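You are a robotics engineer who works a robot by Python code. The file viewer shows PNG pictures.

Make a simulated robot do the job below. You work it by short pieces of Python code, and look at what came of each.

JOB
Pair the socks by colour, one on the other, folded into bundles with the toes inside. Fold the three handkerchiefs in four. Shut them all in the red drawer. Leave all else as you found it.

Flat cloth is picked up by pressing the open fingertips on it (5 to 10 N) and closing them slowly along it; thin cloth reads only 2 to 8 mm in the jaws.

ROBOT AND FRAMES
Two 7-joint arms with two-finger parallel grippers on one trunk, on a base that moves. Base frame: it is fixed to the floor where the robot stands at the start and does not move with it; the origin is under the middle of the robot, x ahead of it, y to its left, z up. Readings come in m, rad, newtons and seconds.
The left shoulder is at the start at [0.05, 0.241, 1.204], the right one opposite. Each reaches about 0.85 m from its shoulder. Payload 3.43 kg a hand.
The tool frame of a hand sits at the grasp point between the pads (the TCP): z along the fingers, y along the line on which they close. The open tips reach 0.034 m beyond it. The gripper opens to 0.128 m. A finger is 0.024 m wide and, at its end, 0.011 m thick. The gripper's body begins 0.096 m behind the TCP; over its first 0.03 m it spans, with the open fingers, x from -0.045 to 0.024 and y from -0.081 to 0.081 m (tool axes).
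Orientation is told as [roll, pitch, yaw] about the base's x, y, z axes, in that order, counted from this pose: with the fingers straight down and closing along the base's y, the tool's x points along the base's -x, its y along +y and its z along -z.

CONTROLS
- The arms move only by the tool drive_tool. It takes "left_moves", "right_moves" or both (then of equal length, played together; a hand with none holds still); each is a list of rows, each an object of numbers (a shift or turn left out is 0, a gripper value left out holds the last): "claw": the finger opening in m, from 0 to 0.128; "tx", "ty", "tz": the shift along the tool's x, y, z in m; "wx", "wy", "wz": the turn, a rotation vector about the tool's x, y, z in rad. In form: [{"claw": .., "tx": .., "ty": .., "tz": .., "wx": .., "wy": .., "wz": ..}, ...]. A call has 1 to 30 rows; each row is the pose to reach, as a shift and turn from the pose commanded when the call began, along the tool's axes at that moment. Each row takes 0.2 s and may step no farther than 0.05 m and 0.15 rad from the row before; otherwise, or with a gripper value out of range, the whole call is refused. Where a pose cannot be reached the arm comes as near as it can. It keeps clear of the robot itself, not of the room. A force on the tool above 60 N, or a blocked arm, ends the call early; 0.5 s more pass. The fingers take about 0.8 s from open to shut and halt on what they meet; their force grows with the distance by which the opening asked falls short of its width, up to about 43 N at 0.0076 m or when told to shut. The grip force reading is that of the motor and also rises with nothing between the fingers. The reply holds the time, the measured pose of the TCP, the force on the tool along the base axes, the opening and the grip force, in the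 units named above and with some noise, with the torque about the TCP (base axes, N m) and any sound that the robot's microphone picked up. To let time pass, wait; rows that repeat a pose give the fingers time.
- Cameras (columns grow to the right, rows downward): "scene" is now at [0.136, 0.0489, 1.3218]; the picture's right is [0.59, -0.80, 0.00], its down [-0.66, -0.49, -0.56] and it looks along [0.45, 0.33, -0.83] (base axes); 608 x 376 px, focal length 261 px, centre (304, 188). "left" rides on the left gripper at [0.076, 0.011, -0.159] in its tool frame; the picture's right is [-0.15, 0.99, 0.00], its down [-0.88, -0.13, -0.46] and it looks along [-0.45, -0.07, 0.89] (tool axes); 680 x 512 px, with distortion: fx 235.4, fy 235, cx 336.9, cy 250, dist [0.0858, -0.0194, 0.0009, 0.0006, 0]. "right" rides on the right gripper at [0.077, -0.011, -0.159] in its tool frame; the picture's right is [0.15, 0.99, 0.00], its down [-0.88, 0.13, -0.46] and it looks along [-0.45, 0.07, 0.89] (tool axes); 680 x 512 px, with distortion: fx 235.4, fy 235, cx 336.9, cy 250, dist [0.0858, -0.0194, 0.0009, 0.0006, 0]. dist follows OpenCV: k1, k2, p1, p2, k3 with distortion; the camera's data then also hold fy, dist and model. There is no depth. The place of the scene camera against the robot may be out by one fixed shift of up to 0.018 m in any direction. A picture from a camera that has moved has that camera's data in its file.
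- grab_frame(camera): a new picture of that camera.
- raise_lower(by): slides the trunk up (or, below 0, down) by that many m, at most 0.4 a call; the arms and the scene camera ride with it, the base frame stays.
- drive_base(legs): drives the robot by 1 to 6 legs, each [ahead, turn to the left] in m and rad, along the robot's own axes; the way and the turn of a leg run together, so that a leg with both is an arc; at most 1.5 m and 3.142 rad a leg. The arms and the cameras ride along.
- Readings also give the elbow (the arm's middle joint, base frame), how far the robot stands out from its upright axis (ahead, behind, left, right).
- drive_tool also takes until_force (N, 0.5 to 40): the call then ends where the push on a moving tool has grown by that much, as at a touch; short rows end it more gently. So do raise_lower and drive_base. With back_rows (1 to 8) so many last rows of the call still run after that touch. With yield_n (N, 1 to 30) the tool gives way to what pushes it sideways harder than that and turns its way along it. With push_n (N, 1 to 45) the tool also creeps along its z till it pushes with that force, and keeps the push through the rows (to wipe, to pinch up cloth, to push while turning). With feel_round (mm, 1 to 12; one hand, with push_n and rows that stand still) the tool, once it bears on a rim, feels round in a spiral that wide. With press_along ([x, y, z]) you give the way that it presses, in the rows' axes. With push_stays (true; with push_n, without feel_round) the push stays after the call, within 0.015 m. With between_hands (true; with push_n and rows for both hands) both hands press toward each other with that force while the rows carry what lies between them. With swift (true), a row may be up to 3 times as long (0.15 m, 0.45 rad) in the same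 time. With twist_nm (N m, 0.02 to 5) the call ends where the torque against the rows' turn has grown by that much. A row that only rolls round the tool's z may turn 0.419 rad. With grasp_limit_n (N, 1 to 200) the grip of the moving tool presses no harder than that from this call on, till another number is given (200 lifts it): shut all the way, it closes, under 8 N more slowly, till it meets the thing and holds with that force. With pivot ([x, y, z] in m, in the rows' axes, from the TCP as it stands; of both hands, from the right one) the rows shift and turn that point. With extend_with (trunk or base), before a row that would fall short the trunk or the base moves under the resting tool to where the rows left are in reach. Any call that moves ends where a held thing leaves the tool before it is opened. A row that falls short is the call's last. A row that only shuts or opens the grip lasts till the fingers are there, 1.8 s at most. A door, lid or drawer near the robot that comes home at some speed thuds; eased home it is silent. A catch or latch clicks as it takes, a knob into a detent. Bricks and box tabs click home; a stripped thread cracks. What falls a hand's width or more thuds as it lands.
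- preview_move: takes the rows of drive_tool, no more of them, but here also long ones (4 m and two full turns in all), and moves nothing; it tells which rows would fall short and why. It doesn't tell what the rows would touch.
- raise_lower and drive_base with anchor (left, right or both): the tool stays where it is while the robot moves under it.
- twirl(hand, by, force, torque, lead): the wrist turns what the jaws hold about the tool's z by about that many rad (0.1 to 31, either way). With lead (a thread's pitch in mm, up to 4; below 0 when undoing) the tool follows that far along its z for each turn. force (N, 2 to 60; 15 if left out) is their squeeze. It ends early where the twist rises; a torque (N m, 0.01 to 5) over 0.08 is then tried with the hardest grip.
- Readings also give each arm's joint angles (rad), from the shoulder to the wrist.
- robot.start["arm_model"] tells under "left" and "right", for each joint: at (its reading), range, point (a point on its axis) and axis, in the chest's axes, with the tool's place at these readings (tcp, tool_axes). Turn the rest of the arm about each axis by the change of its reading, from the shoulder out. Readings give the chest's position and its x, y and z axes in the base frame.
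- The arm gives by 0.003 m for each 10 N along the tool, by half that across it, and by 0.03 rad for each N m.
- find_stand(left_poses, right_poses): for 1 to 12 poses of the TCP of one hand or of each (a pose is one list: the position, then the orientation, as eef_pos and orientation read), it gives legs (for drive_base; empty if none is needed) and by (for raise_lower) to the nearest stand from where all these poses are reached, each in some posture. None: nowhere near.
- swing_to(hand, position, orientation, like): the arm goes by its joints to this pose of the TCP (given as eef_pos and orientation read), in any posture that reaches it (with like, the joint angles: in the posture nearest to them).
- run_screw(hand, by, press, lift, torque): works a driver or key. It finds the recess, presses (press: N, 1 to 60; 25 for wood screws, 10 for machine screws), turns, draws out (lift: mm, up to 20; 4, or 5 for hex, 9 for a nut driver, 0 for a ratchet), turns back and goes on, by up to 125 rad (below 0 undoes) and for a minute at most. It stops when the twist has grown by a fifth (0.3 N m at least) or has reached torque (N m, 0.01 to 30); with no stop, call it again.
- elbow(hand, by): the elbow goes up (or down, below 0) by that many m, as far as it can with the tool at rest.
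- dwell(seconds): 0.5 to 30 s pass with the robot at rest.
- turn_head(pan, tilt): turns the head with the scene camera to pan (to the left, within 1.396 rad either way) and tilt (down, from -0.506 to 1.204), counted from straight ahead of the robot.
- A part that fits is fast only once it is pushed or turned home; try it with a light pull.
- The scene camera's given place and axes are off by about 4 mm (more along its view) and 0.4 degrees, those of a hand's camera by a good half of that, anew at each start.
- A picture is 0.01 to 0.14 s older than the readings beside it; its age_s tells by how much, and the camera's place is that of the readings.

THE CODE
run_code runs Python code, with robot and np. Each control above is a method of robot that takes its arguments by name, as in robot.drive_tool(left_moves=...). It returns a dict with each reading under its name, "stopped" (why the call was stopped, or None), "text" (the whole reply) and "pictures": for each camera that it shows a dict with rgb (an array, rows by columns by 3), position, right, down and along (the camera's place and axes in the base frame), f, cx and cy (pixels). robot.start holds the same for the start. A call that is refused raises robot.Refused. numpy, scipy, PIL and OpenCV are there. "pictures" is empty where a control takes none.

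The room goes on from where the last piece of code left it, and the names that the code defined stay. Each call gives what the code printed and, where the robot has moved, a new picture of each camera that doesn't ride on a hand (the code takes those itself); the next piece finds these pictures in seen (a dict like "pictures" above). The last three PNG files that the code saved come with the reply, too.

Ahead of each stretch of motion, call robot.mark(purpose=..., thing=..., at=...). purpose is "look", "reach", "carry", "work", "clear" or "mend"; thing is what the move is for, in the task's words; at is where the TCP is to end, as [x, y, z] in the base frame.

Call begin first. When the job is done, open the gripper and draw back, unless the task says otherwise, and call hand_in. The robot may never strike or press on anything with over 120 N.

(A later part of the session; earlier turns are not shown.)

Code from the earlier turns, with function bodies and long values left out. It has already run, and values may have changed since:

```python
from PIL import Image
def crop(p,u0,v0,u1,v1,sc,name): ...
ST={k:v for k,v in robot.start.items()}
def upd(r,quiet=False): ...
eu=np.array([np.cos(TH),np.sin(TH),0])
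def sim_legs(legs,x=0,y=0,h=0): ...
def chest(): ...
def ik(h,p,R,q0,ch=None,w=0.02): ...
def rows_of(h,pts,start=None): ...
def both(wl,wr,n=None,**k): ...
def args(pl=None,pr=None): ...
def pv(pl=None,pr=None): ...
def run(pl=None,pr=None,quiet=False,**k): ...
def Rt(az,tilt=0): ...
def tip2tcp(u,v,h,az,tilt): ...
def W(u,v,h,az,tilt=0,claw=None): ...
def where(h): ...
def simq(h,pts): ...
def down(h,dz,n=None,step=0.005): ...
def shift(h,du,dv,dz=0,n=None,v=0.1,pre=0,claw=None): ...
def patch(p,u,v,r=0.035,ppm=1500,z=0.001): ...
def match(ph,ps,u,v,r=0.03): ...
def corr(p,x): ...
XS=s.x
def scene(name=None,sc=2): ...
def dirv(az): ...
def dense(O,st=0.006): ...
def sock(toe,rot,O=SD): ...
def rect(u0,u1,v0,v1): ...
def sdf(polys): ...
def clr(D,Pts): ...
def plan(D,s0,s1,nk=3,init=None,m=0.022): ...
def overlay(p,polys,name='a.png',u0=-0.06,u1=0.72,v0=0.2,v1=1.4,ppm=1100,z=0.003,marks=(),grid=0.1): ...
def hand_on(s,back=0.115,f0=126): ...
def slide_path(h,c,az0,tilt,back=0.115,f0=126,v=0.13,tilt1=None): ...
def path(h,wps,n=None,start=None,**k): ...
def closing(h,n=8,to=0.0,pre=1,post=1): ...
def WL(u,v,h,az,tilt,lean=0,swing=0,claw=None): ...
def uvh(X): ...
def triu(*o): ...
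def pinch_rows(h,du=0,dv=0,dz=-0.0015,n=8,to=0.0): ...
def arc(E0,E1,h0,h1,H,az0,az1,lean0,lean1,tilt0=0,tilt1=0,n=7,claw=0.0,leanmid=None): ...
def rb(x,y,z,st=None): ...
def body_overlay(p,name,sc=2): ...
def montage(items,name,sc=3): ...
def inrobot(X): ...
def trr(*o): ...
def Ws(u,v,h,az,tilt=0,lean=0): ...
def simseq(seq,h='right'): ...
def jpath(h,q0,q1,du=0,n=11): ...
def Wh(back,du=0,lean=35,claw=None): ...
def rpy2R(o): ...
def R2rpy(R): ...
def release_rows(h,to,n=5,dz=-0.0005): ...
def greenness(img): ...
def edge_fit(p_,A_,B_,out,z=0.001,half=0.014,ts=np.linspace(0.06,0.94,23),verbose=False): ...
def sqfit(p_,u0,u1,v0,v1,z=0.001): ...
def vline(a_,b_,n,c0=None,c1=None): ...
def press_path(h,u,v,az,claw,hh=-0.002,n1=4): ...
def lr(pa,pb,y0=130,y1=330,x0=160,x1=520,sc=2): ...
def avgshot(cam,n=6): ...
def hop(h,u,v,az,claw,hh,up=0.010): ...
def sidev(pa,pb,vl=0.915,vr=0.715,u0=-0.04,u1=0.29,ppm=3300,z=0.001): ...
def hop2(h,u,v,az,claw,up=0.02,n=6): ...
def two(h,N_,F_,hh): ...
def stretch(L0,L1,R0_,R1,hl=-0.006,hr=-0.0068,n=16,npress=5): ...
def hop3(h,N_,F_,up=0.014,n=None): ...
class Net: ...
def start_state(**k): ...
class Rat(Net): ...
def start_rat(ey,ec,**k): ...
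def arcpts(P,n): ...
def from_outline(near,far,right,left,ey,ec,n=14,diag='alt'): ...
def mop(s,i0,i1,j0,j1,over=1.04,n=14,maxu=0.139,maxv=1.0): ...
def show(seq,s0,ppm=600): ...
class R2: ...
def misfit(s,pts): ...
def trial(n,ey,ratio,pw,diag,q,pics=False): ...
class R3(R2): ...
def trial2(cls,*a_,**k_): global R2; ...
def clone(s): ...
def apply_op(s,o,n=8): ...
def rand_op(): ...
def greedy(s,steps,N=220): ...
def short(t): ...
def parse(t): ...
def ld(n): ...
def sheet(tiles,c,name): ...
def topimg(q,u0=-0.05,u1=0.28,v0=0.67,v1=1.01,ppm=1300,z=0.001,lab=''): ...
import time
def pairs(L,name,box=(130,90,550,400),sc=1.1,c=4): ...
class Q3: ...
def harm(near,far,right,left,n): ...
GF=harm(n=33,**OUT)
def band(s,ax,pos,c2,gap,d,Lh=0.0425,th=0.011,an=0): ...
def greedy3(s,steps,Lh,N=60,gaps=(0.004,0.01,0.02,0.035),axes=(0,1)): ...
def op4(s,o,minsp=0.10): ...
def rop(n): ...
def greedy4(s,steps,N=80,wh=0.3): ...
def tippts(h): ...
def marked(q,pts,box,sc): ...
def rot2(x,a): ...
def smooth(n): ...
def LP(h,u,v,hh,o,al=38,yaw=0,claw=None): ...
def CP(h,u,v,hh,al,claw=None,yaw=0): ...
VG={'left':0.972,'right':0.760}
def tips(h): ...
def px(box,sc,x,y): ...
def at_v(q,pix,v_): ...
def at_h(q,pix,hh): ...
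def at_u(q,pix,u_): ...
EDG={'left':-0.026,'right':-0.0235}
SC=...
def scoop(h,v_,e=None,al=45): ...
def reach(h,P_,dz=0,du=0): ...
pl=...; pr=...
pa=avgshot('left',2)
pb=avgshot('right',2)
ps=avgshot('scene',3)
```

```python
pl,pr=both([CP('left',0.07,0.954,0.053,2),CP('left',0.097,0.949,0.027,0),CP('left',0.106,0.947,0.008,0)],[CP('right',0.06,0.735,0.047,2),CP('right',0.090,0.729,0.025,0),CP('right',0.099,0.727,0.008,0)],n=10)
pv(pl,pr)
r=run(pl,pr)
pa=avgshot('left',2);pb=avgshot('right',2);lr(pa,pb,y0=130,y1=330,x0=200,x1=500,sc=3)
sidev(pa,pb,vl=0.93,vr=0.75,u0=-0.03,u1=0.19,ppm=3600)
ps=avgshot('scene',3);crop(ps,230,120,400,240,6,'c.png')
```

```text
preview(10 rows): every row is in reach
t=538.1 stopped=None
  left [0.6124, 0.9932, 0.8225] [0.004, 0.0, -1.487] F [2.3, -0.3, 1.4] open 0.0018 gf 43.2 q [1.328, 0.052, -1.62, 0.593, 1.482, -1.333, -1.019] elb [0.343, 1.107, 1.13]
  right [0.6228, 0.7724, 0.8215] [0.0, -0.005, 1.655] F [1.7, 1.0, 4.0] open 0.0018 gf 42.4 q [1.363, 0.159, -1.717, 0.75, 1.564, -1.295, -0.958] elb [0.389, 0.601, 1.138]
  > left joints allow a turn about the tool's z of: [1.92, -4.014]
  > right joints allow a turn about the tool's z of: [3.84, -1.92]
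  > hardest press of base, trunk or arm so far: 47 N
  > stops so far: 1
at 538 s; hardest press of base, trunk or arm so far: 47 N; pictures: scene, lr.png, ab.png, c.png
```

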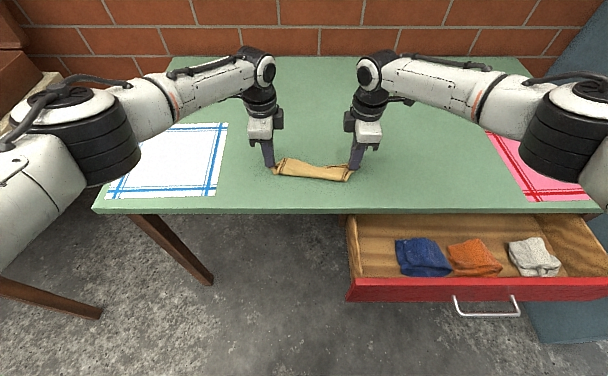

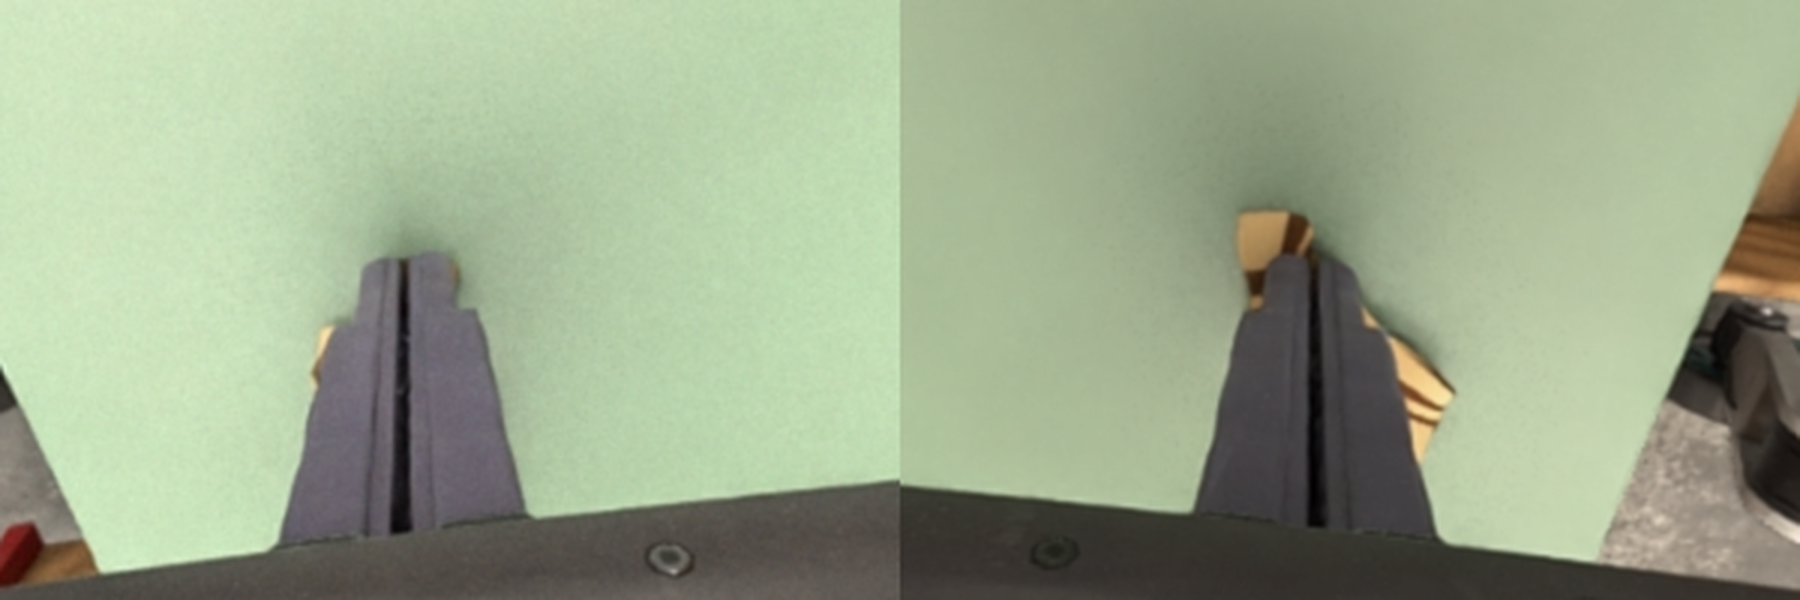

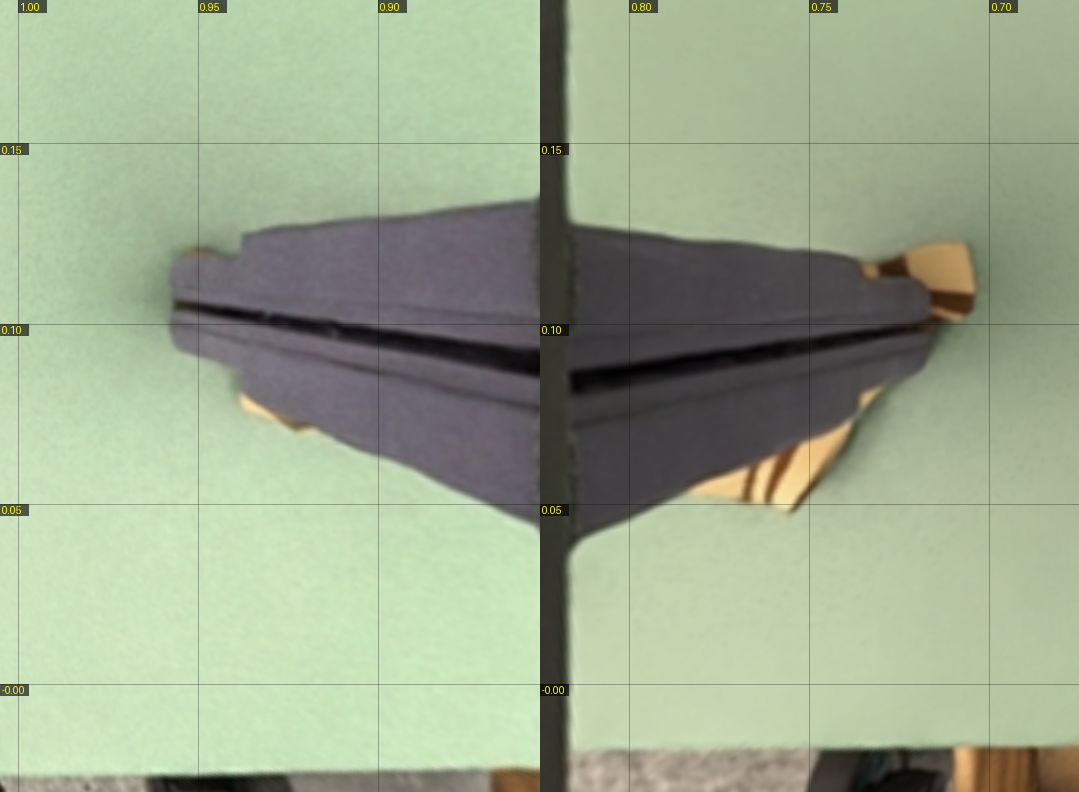

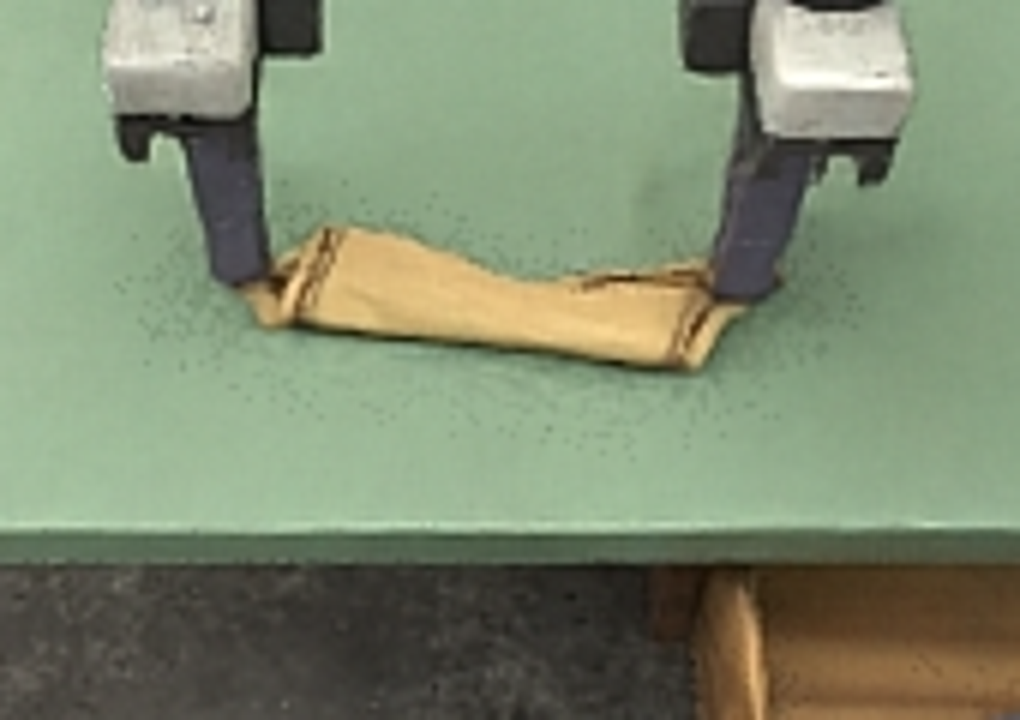

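```python
H0=Q3(GF[16:,:]-GF[16,16],0.1325,0.265)
def corners4(s,tg,hs=(0.0055,0.012),ins=0.003,cap=10):
    G=s.G();cs=[G[0,0],G[-1,0],G[0,-1],G[-1,-1]];I=np.array([(1,1),(-1,1),(1,-1),(-1,-1)])*ins
    s.op([(c+i_,hs,0,np.array(t)-c) for c,t,i_ in zip(cs,tg,I)],cap=cap)
def quarter(s):
    G=s.G();q=Q3(G[:,16:]-G[0,16],0.1325,0.1325);return q
tiles=[H0.img(0.3,lab='half')]
for U_,V_ in((None,None),(0.10,0.235),(0.125,0.25),(0.135,0.268)):
    s=H0.copy()
    if U_: corners4(s,[(0,-V_/2),(U_,-V_/2),(0,V_/2),(U_,V_/2)])
    q=quarter(s);t1=q.img(0.3,lab='q');corners4(q,[(0,0),(.136,0),(0,.136),(.136,.136)])
    tiles+=[s.img(0.3,lab=str((U_,V_))),t1,q.img(0.3,lab='final')]
sheet(tiles[1:],6,'sim.png')
overlay(corr(ps,XS),[],'a.png',-0.03,0.19,0.68,1.0,3400,0.004,grid=0.05)
```

```text
at 538 s; hardest press of base, trunk or arm so far: 47 N; pictures: sim.png, a.png
```

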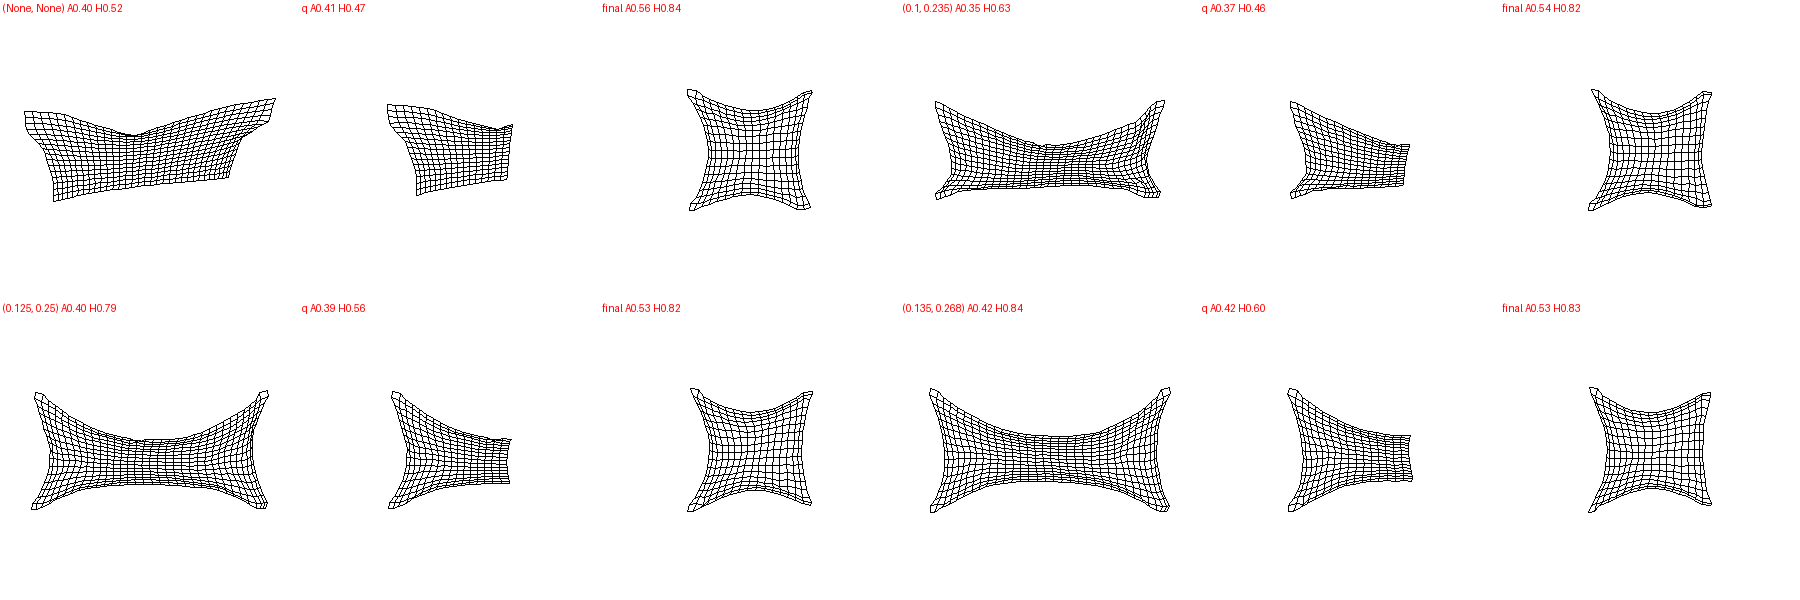

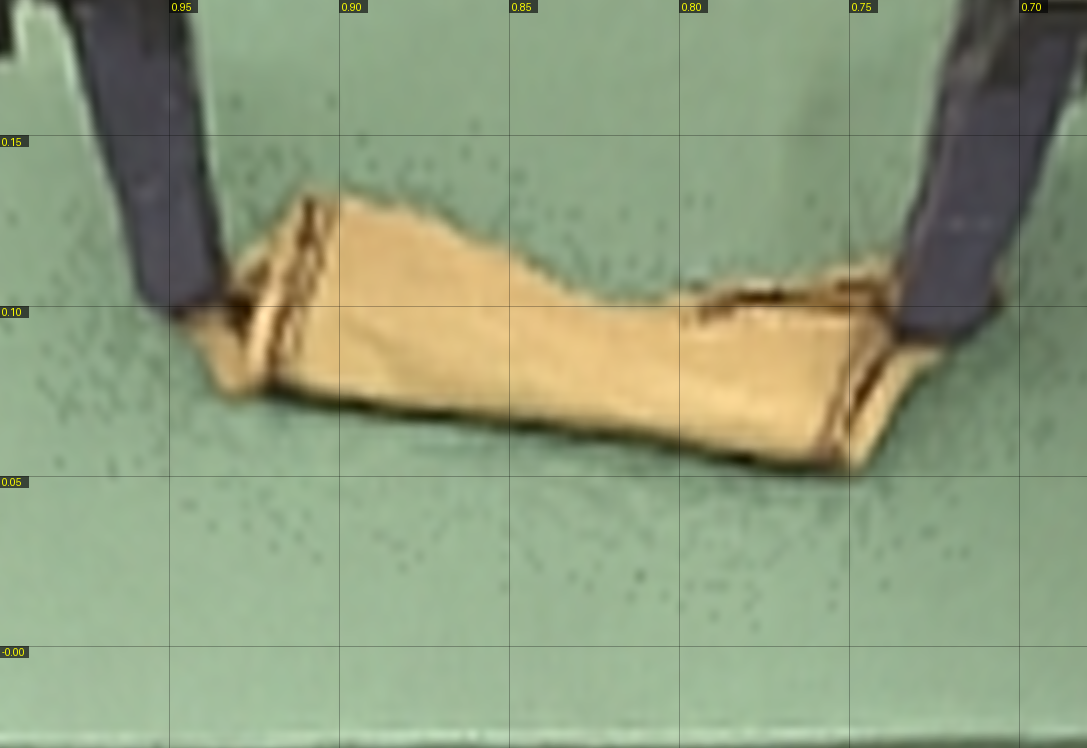

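```python
robot.mark(purpose='mend',thing='yellow handkerchief',at=list(map(float,CP('left',0.05,0.946,0.010,0)[0])))
r=run(path('left',[CP('left',0.08,0.947,0.011,0),CP('left',0.05,0.946,0.010,0)],n=6))
pa=avgshot('left',2);pb=avgshot('right',2);lr(pa,pb,y0=130,y1=330,x0=200,x1=500,sc=3)
ps=avgshot('scene',3);crop(ps,230,120,400,240,6,'c.png');overlay(corr(ps,XS),[],'a.png',-0.03,0.19,0.68,1.0,3400,0.004,grid=0.05)
```

```text
t=540.4 stopped=None
  left [0.5574, 0.9874, 0.8241] [-0.002, 0.002, -1.484] F [1.8, -0.1, 2.8] open 0.0018 gf 43.1 q [1.346, 0.262, -1.677, 1.075, 1.454, -1.326, -0.733] elb [0.332, 1.171, 1.136]
  right [0.623, 0.7722, 0.8217] [0.0, -0.005, 1.655] F [2.5, 0.9, 4.2] open 0.0018 gf 43.3 q [1.363, 0.159, -1.717, 0.749, 1.564, -1.295, -0.958] elb [0.389, 0.601, 1.139]
  > left joints allow a turn about the tool's z of: [2.269, -3.665]
  > hardest press of base, trunk or arm so far: 47 N
  > stops so far: 1
at 541 s; hardest press of base, trunk or arm so far: 47 N; pictures: scene, lr.png, c.png, a.png
```

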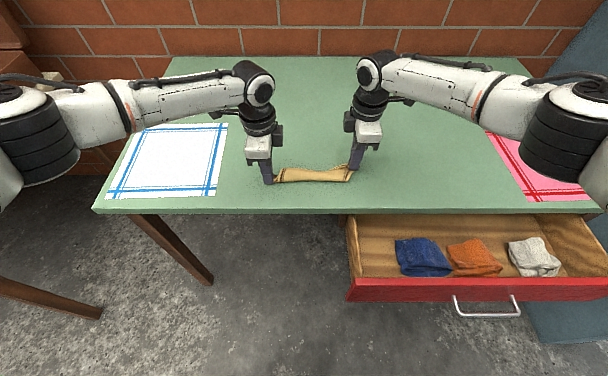

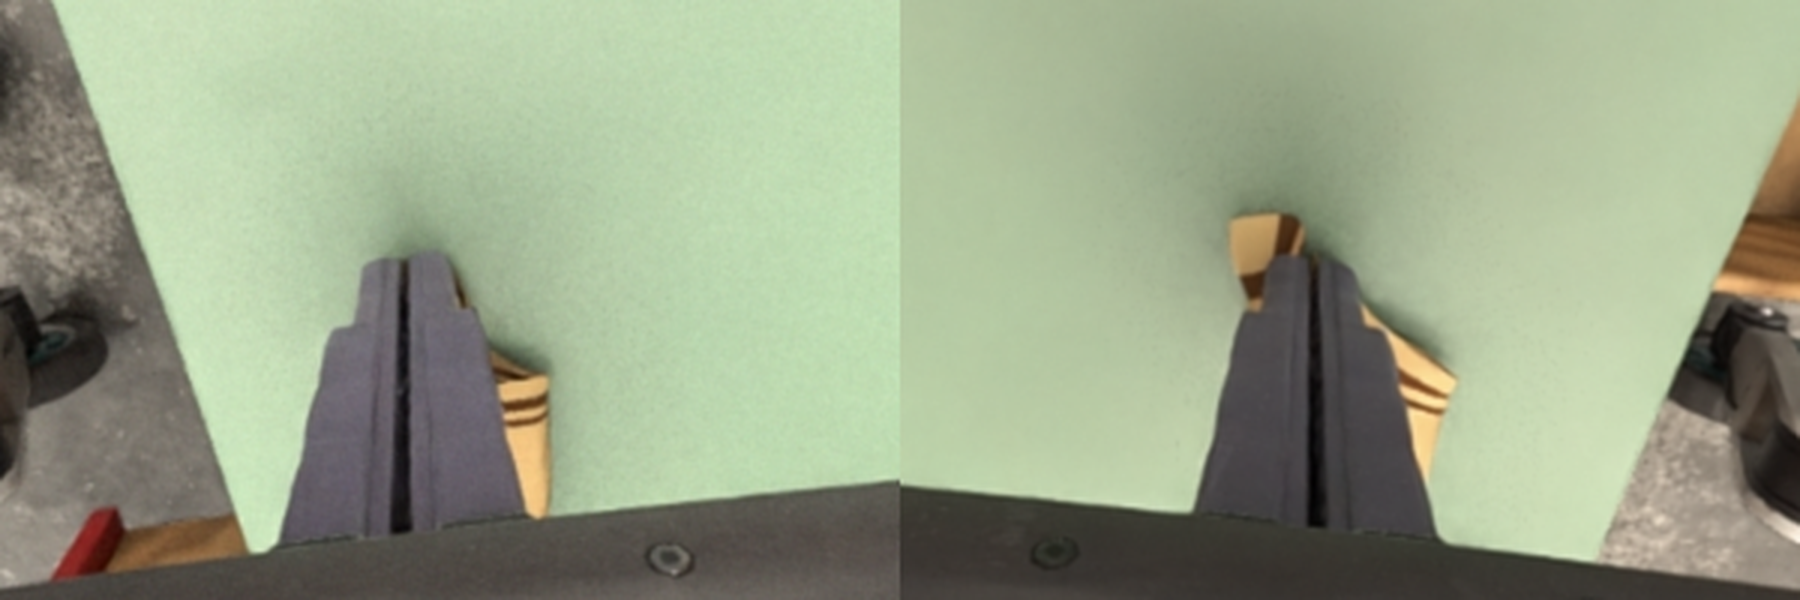

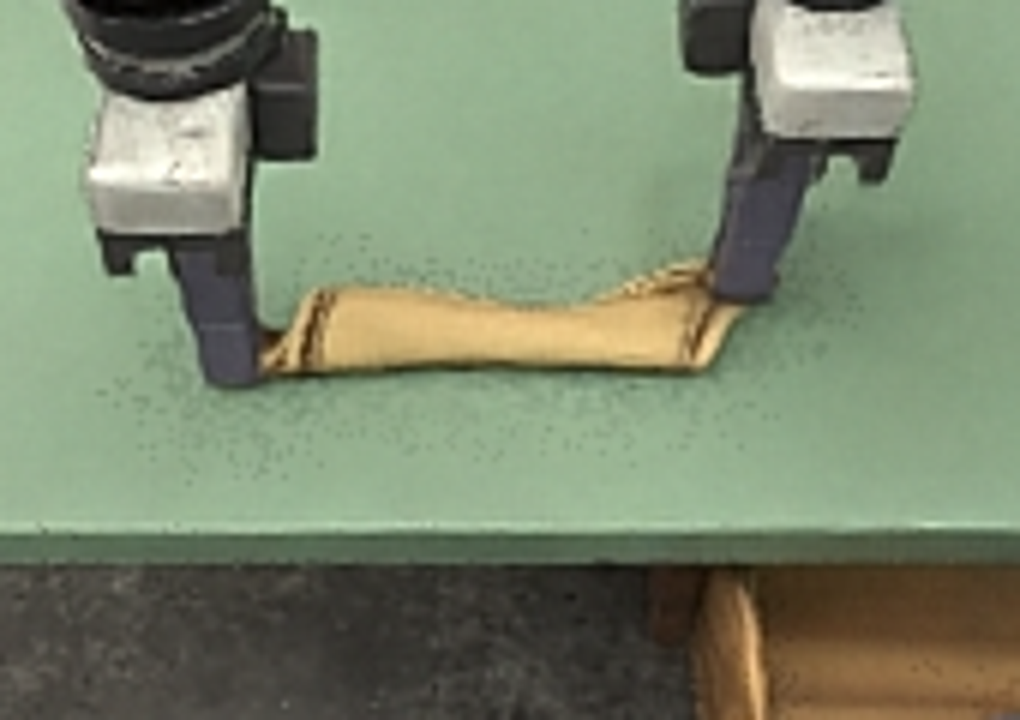

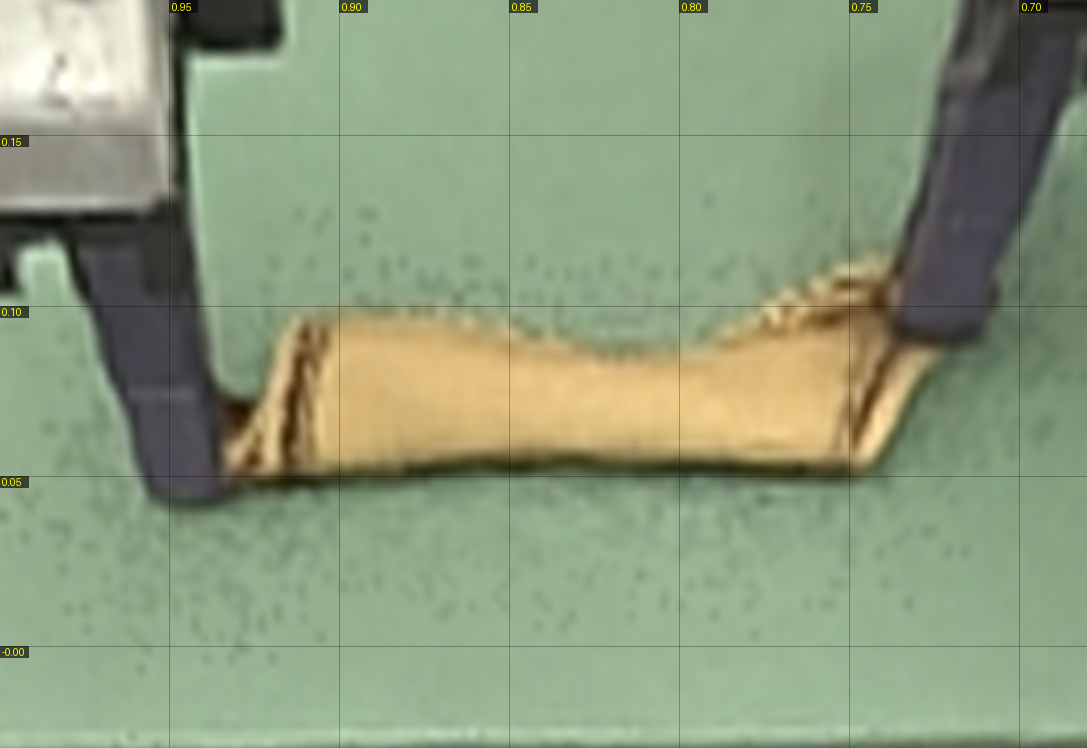

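```python
r=run(path('left',[CP('left',0.05,0.946,0.03,0),CP('left',0.055,0.946,0.05,0)],n=5))
pa=avgshot('left',2);pb=avgshot('right',2);lr(pa,pb,y0=130,y1=330,x0=200,x1=500,sc=3)
ps=avgshot('scene',3);crop(ps,230,120,400,240,6,'c.png')
```

```text
t=542.0 stopped=None
  left [0.5612, 0.9872, 0.8634] [0.002, 0.0, -1.494] F [0.7, -1.0, 1.3] open 0.0018 gf 43.0 q [1.403, 0.281, -1.642, 1.121, 1.473, -1.393, -0.73] elb [0.334, 1.177, 1.154]
  right [0.6229, 0.7724, 0.8217] [0.0, -0.005, 1.655] F [2.4, 1.0, 4.2] open 0.0018 gf 42.8 q [1.361, 0.159, -1.717, 0.749, 1.564, -1.295, -0.958] elb [0.389, 0.601, 1.139]
  > left joints allow a turn about the tool's z of: [2.269, -3.665]
  > hardest press of base, trunk or arm so far: 47 N
  > stops so far: 1
at 543 s; hardest press of base, trunk or arm so far: 47 N; pictures: scene, lr.png, c.png
```

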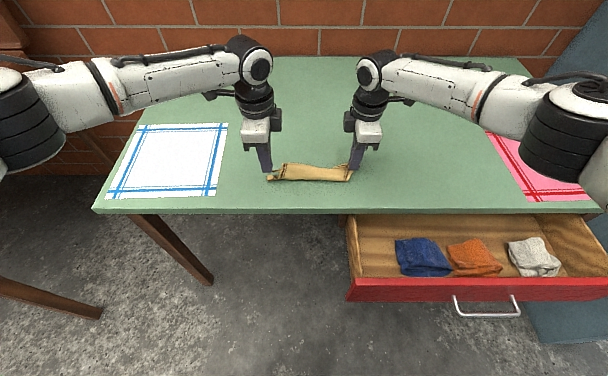

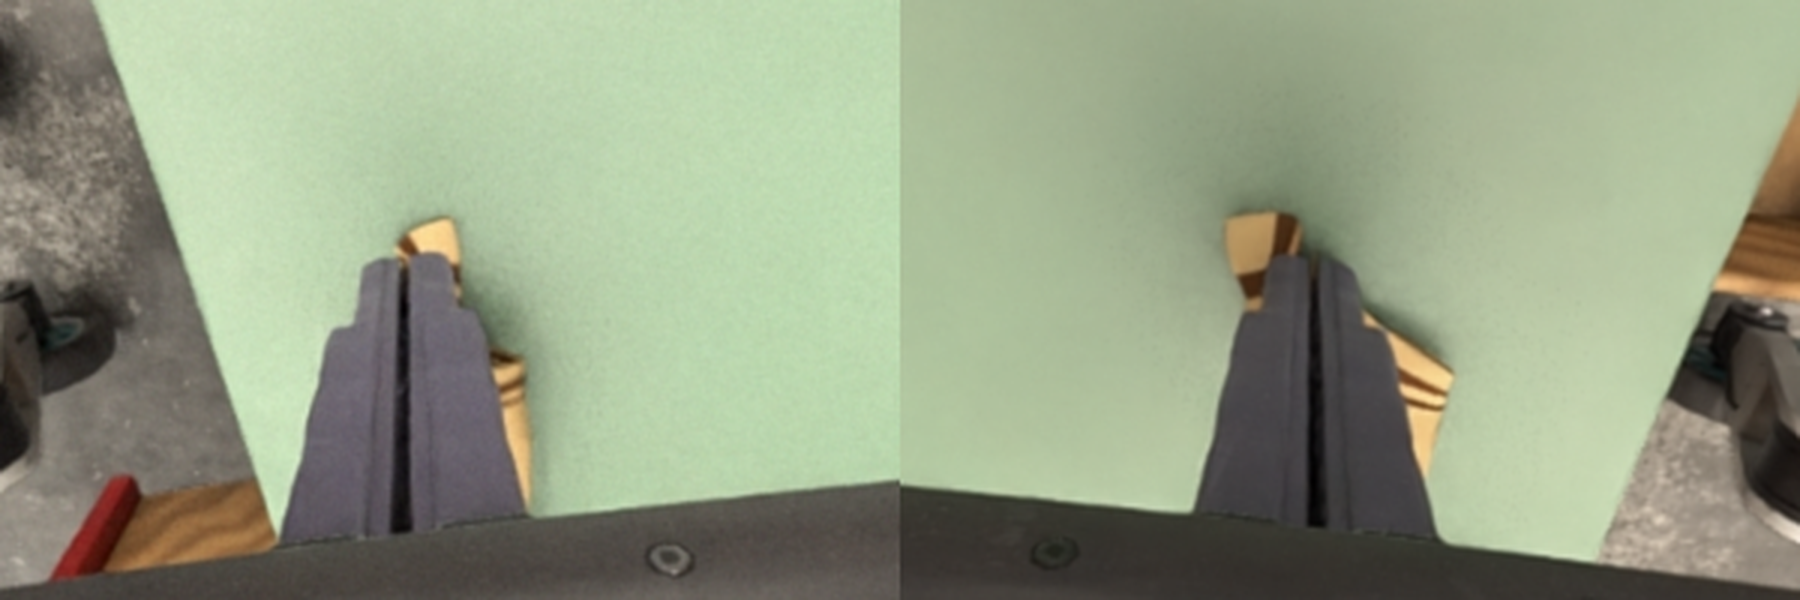

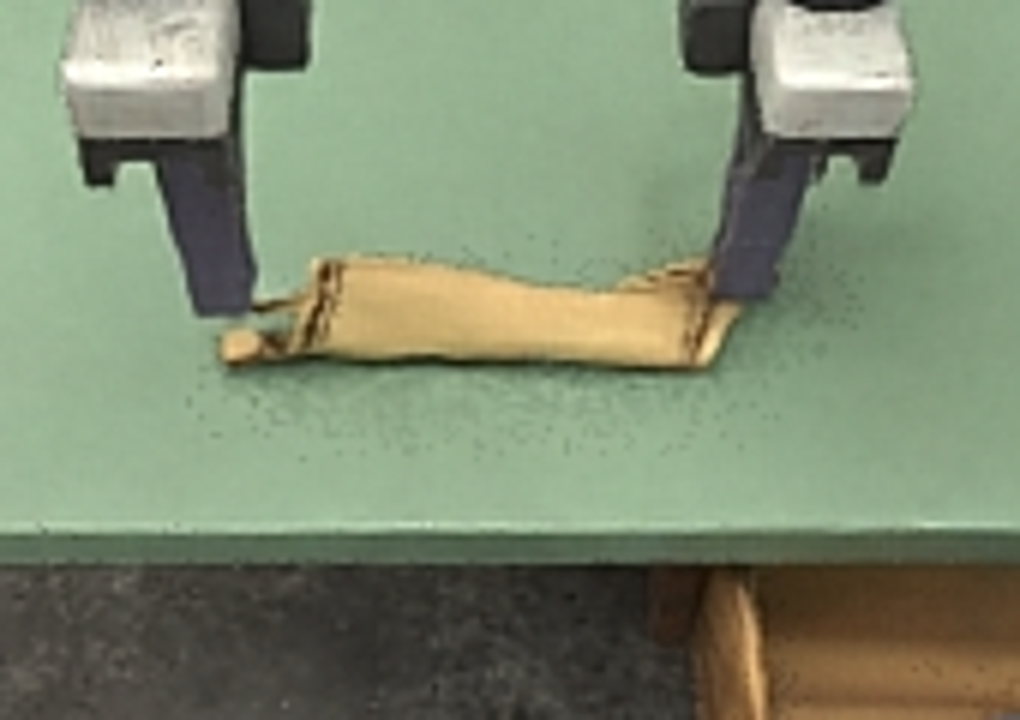

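```python
pa=avgshot('left',6);pb=avgshot('right',6);ps=corr(avgshot('scene',8),XS)
bl=(200,130);bs=(230,120)
print('FL tip',triu((pa,*px(bl,3,453,220)),(ps,*px(bs,6,224,335))))
print('FL side',triu((pa,*px(bl,3,397,243)),(ps,*px(bs,6,222,366))))
print('roll far',triu((pa,*px(bl,3,523,355)),(ps,*px(bs,6,315,262))))
print('right fold end',triu((pb,*px(bl,3,1452-900,376)),(ps,*px(bs,6,712,366))))
crop(ps,255,150,370,195,14,'c.png');lr(pa,pb,y0=190,y1=310,x0=300,x1=400,sc=8)
```

```text
FL tip (array([0.071, 0.952, 0.001]), [0.0009, 0.0009])
FL side (array([0.05 , 0.95 , 0.007]), [0.0001, 0.0001])
roll far (array([0.088, 0.911, 0.031]), [0.0007, 0.0007])
right fold end (array([0.052, 0.743, 0.009]), [0.002, 0.002])
at 543 s; hardest press of base, trunk or arm so far: 47 N; pictures: c.png, lr.png
```

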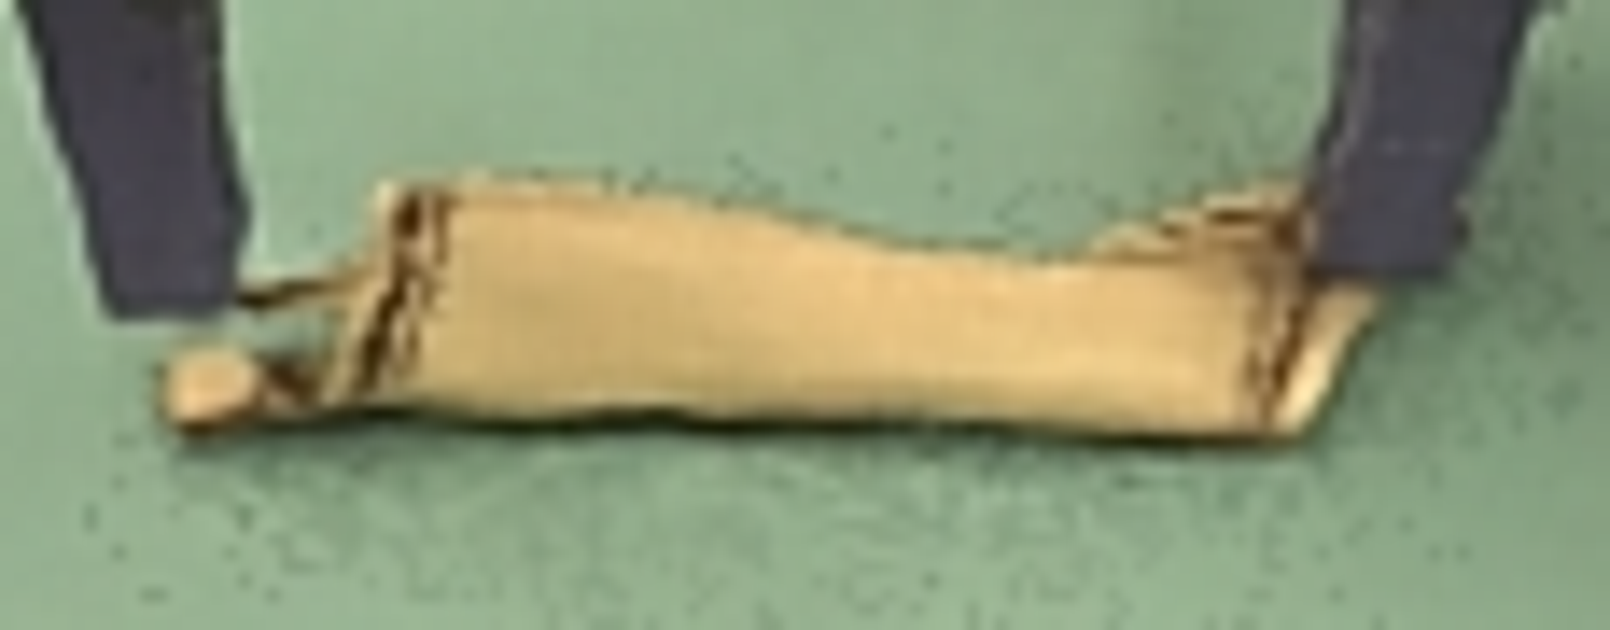

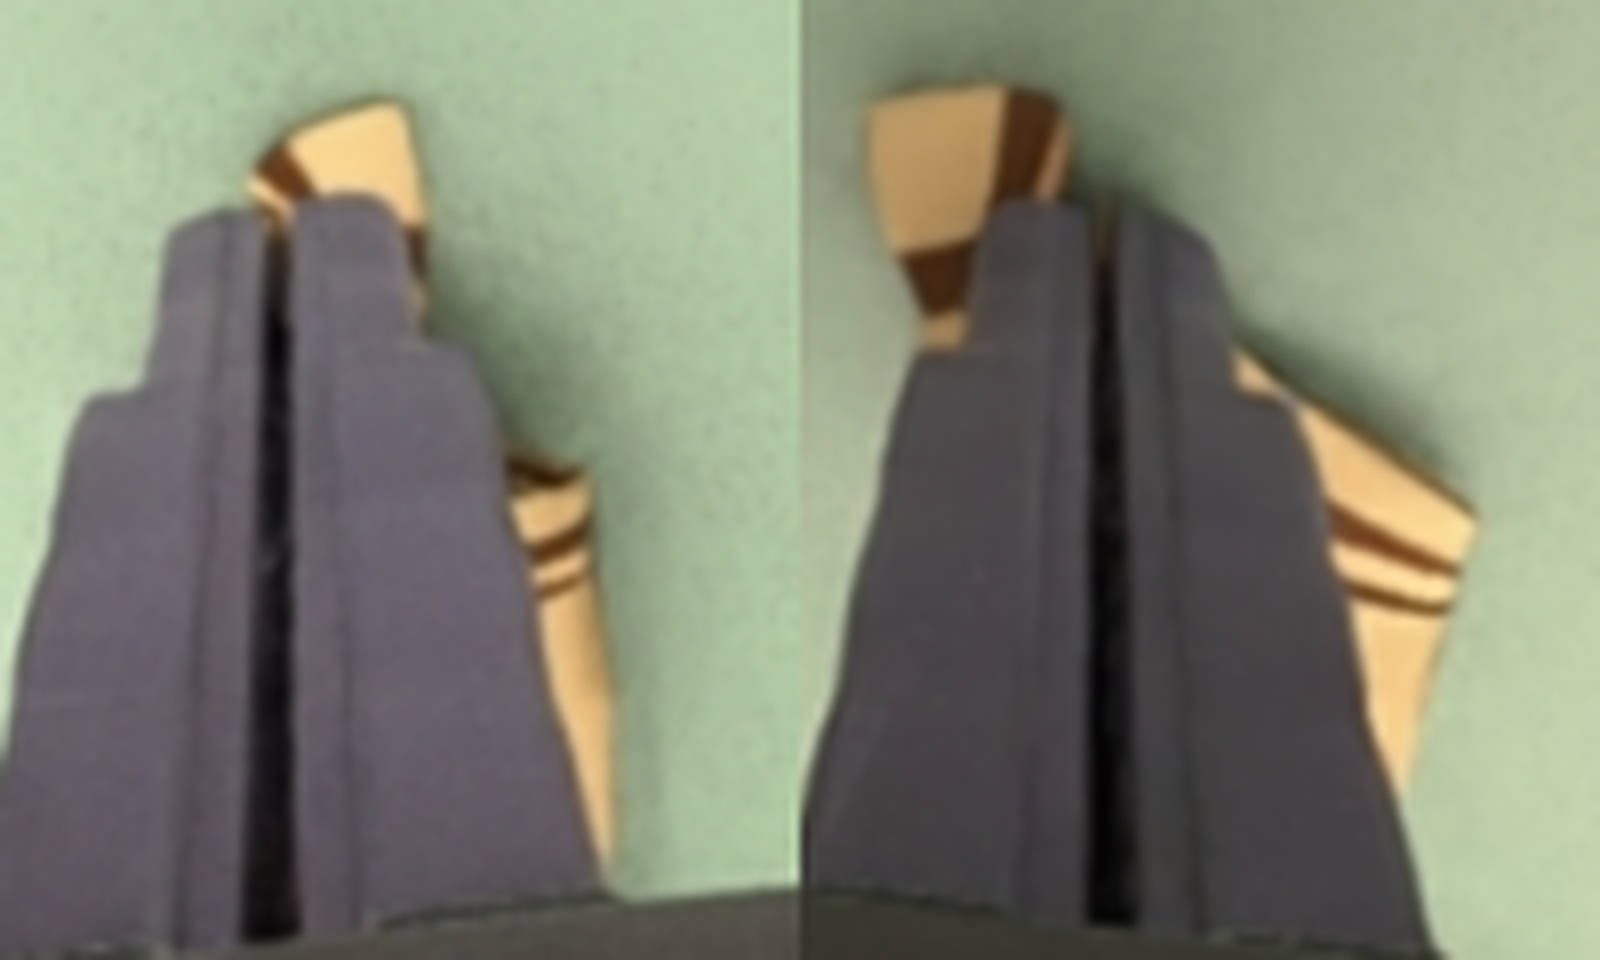

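```python
pl,pr=both([CP('left',0.055,0.947,0.08,0),CP('left',0.05,0.948,0.135,0)],[CP('right',0.085,0.727,0.06,0),CP('right',0.05,0.726,0.135,0)],n=9)
robot.mark(purpose='mend',thing='yellow handkerchief',at=list(map(float,pl[-1][0])))
r=run(pl,pr)
pa=avgshot('left',2);pb=avgshot('right',2);lr(pa,pb,y0=130,y1=330,x0=200,x1=500,sc=3)
ps=avgshot('scene',4);crop(ps,230,100,400,220,6,'c.png')
```

```text
t=544.7 stopped=None
  left [0.5568, 0.9889, 0.9494] [-0.005, 0.0, -1.483] F [0.0, -0.8, 1.3] open 0.0018 gf 42.7 q [1.539, 0.323, -1.585, 1.21, 1.555, -1.541, -0.688] elb [0.334, 1.189, 1.196]
  right [0.5754, 0.7678, 0.9493] [0.005, 0.003, 1.646] F [2.7, 0.3, 2.2] open 0.0018 gf 43.1 q [1.597, 0.374, -1.684, 1.244, 1.63, -1.487, -0.688] elb [0.389, 0.536, 1.211]
  > left joints allow a turn about the tool's z of: [2.269, -3.665]
  > right joints allow a turn about the tool's z of: [3.665, -2.269]
  > hardest press of base, trunk or arm so far: 47 N
  > stops so far: 1
at 545 s; hardest press of base, trunk or arm so far: 47 N; pictures: scene, lr.png, c.png
```

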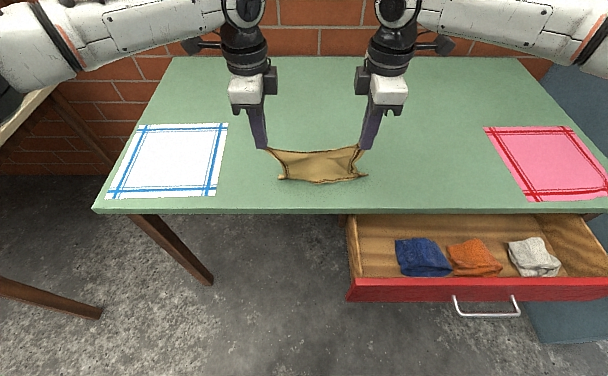

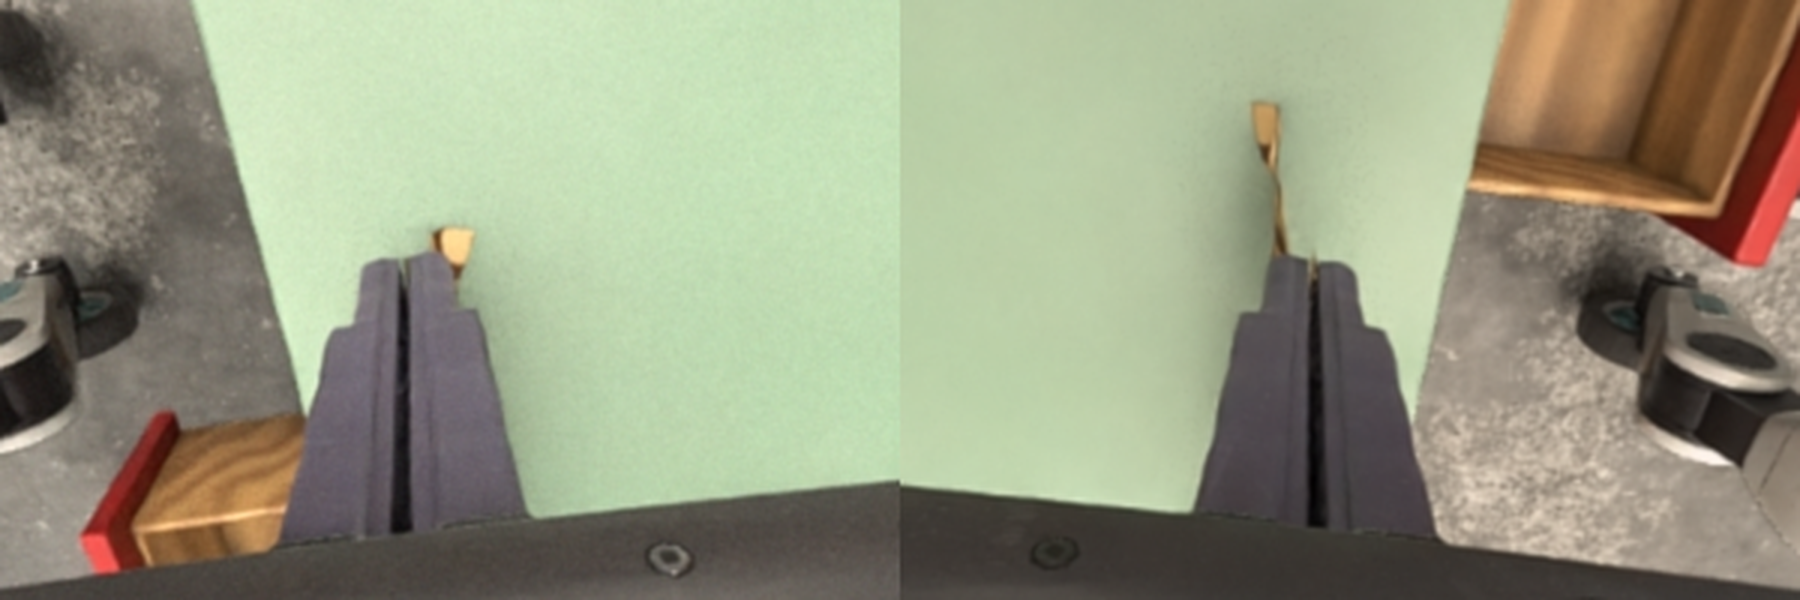

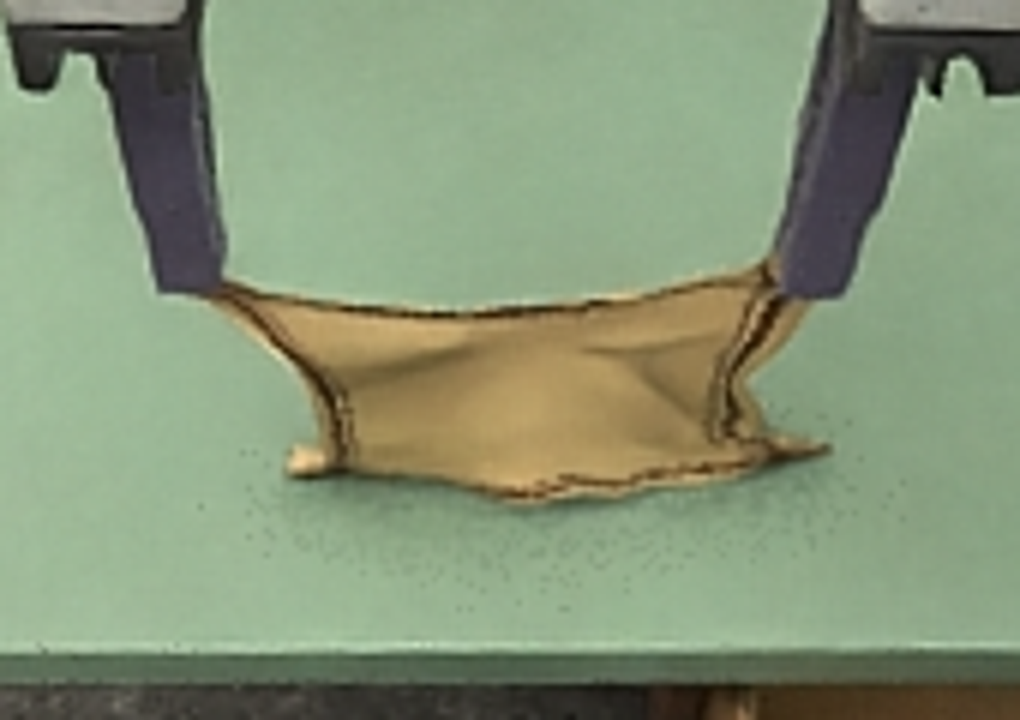

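```python
ps0=avgshot('scene',8);t0=time.time()
r=upd(robot.dwell(seconds=20),quiet=True);print('wall',time.time()-t0)
ps=avgshot('scene',8)
a_=Image.fromarray(ps0['rgb']).crop((255,135,380,195)).resize((1250,600),Image.BICUBIC);b_=Image.fromarray(ps['rgb']).crop((255,135,380,195)).resize((1250,600),Image.BICUBIC)
Image.fromarray(np.vstack([np.array(a_),np.array(b_)])).save('c.png')
print(np.abs(ps0['rgb'][140:190,260:375].astype(float)-ps['rgb'][140:190,260:375]).max())
```

```text
wall 14.785292625427246
99.0
at 565 s; hardest press of base, trunk or arm so far: 47 N; pictures: scene, c.png
```

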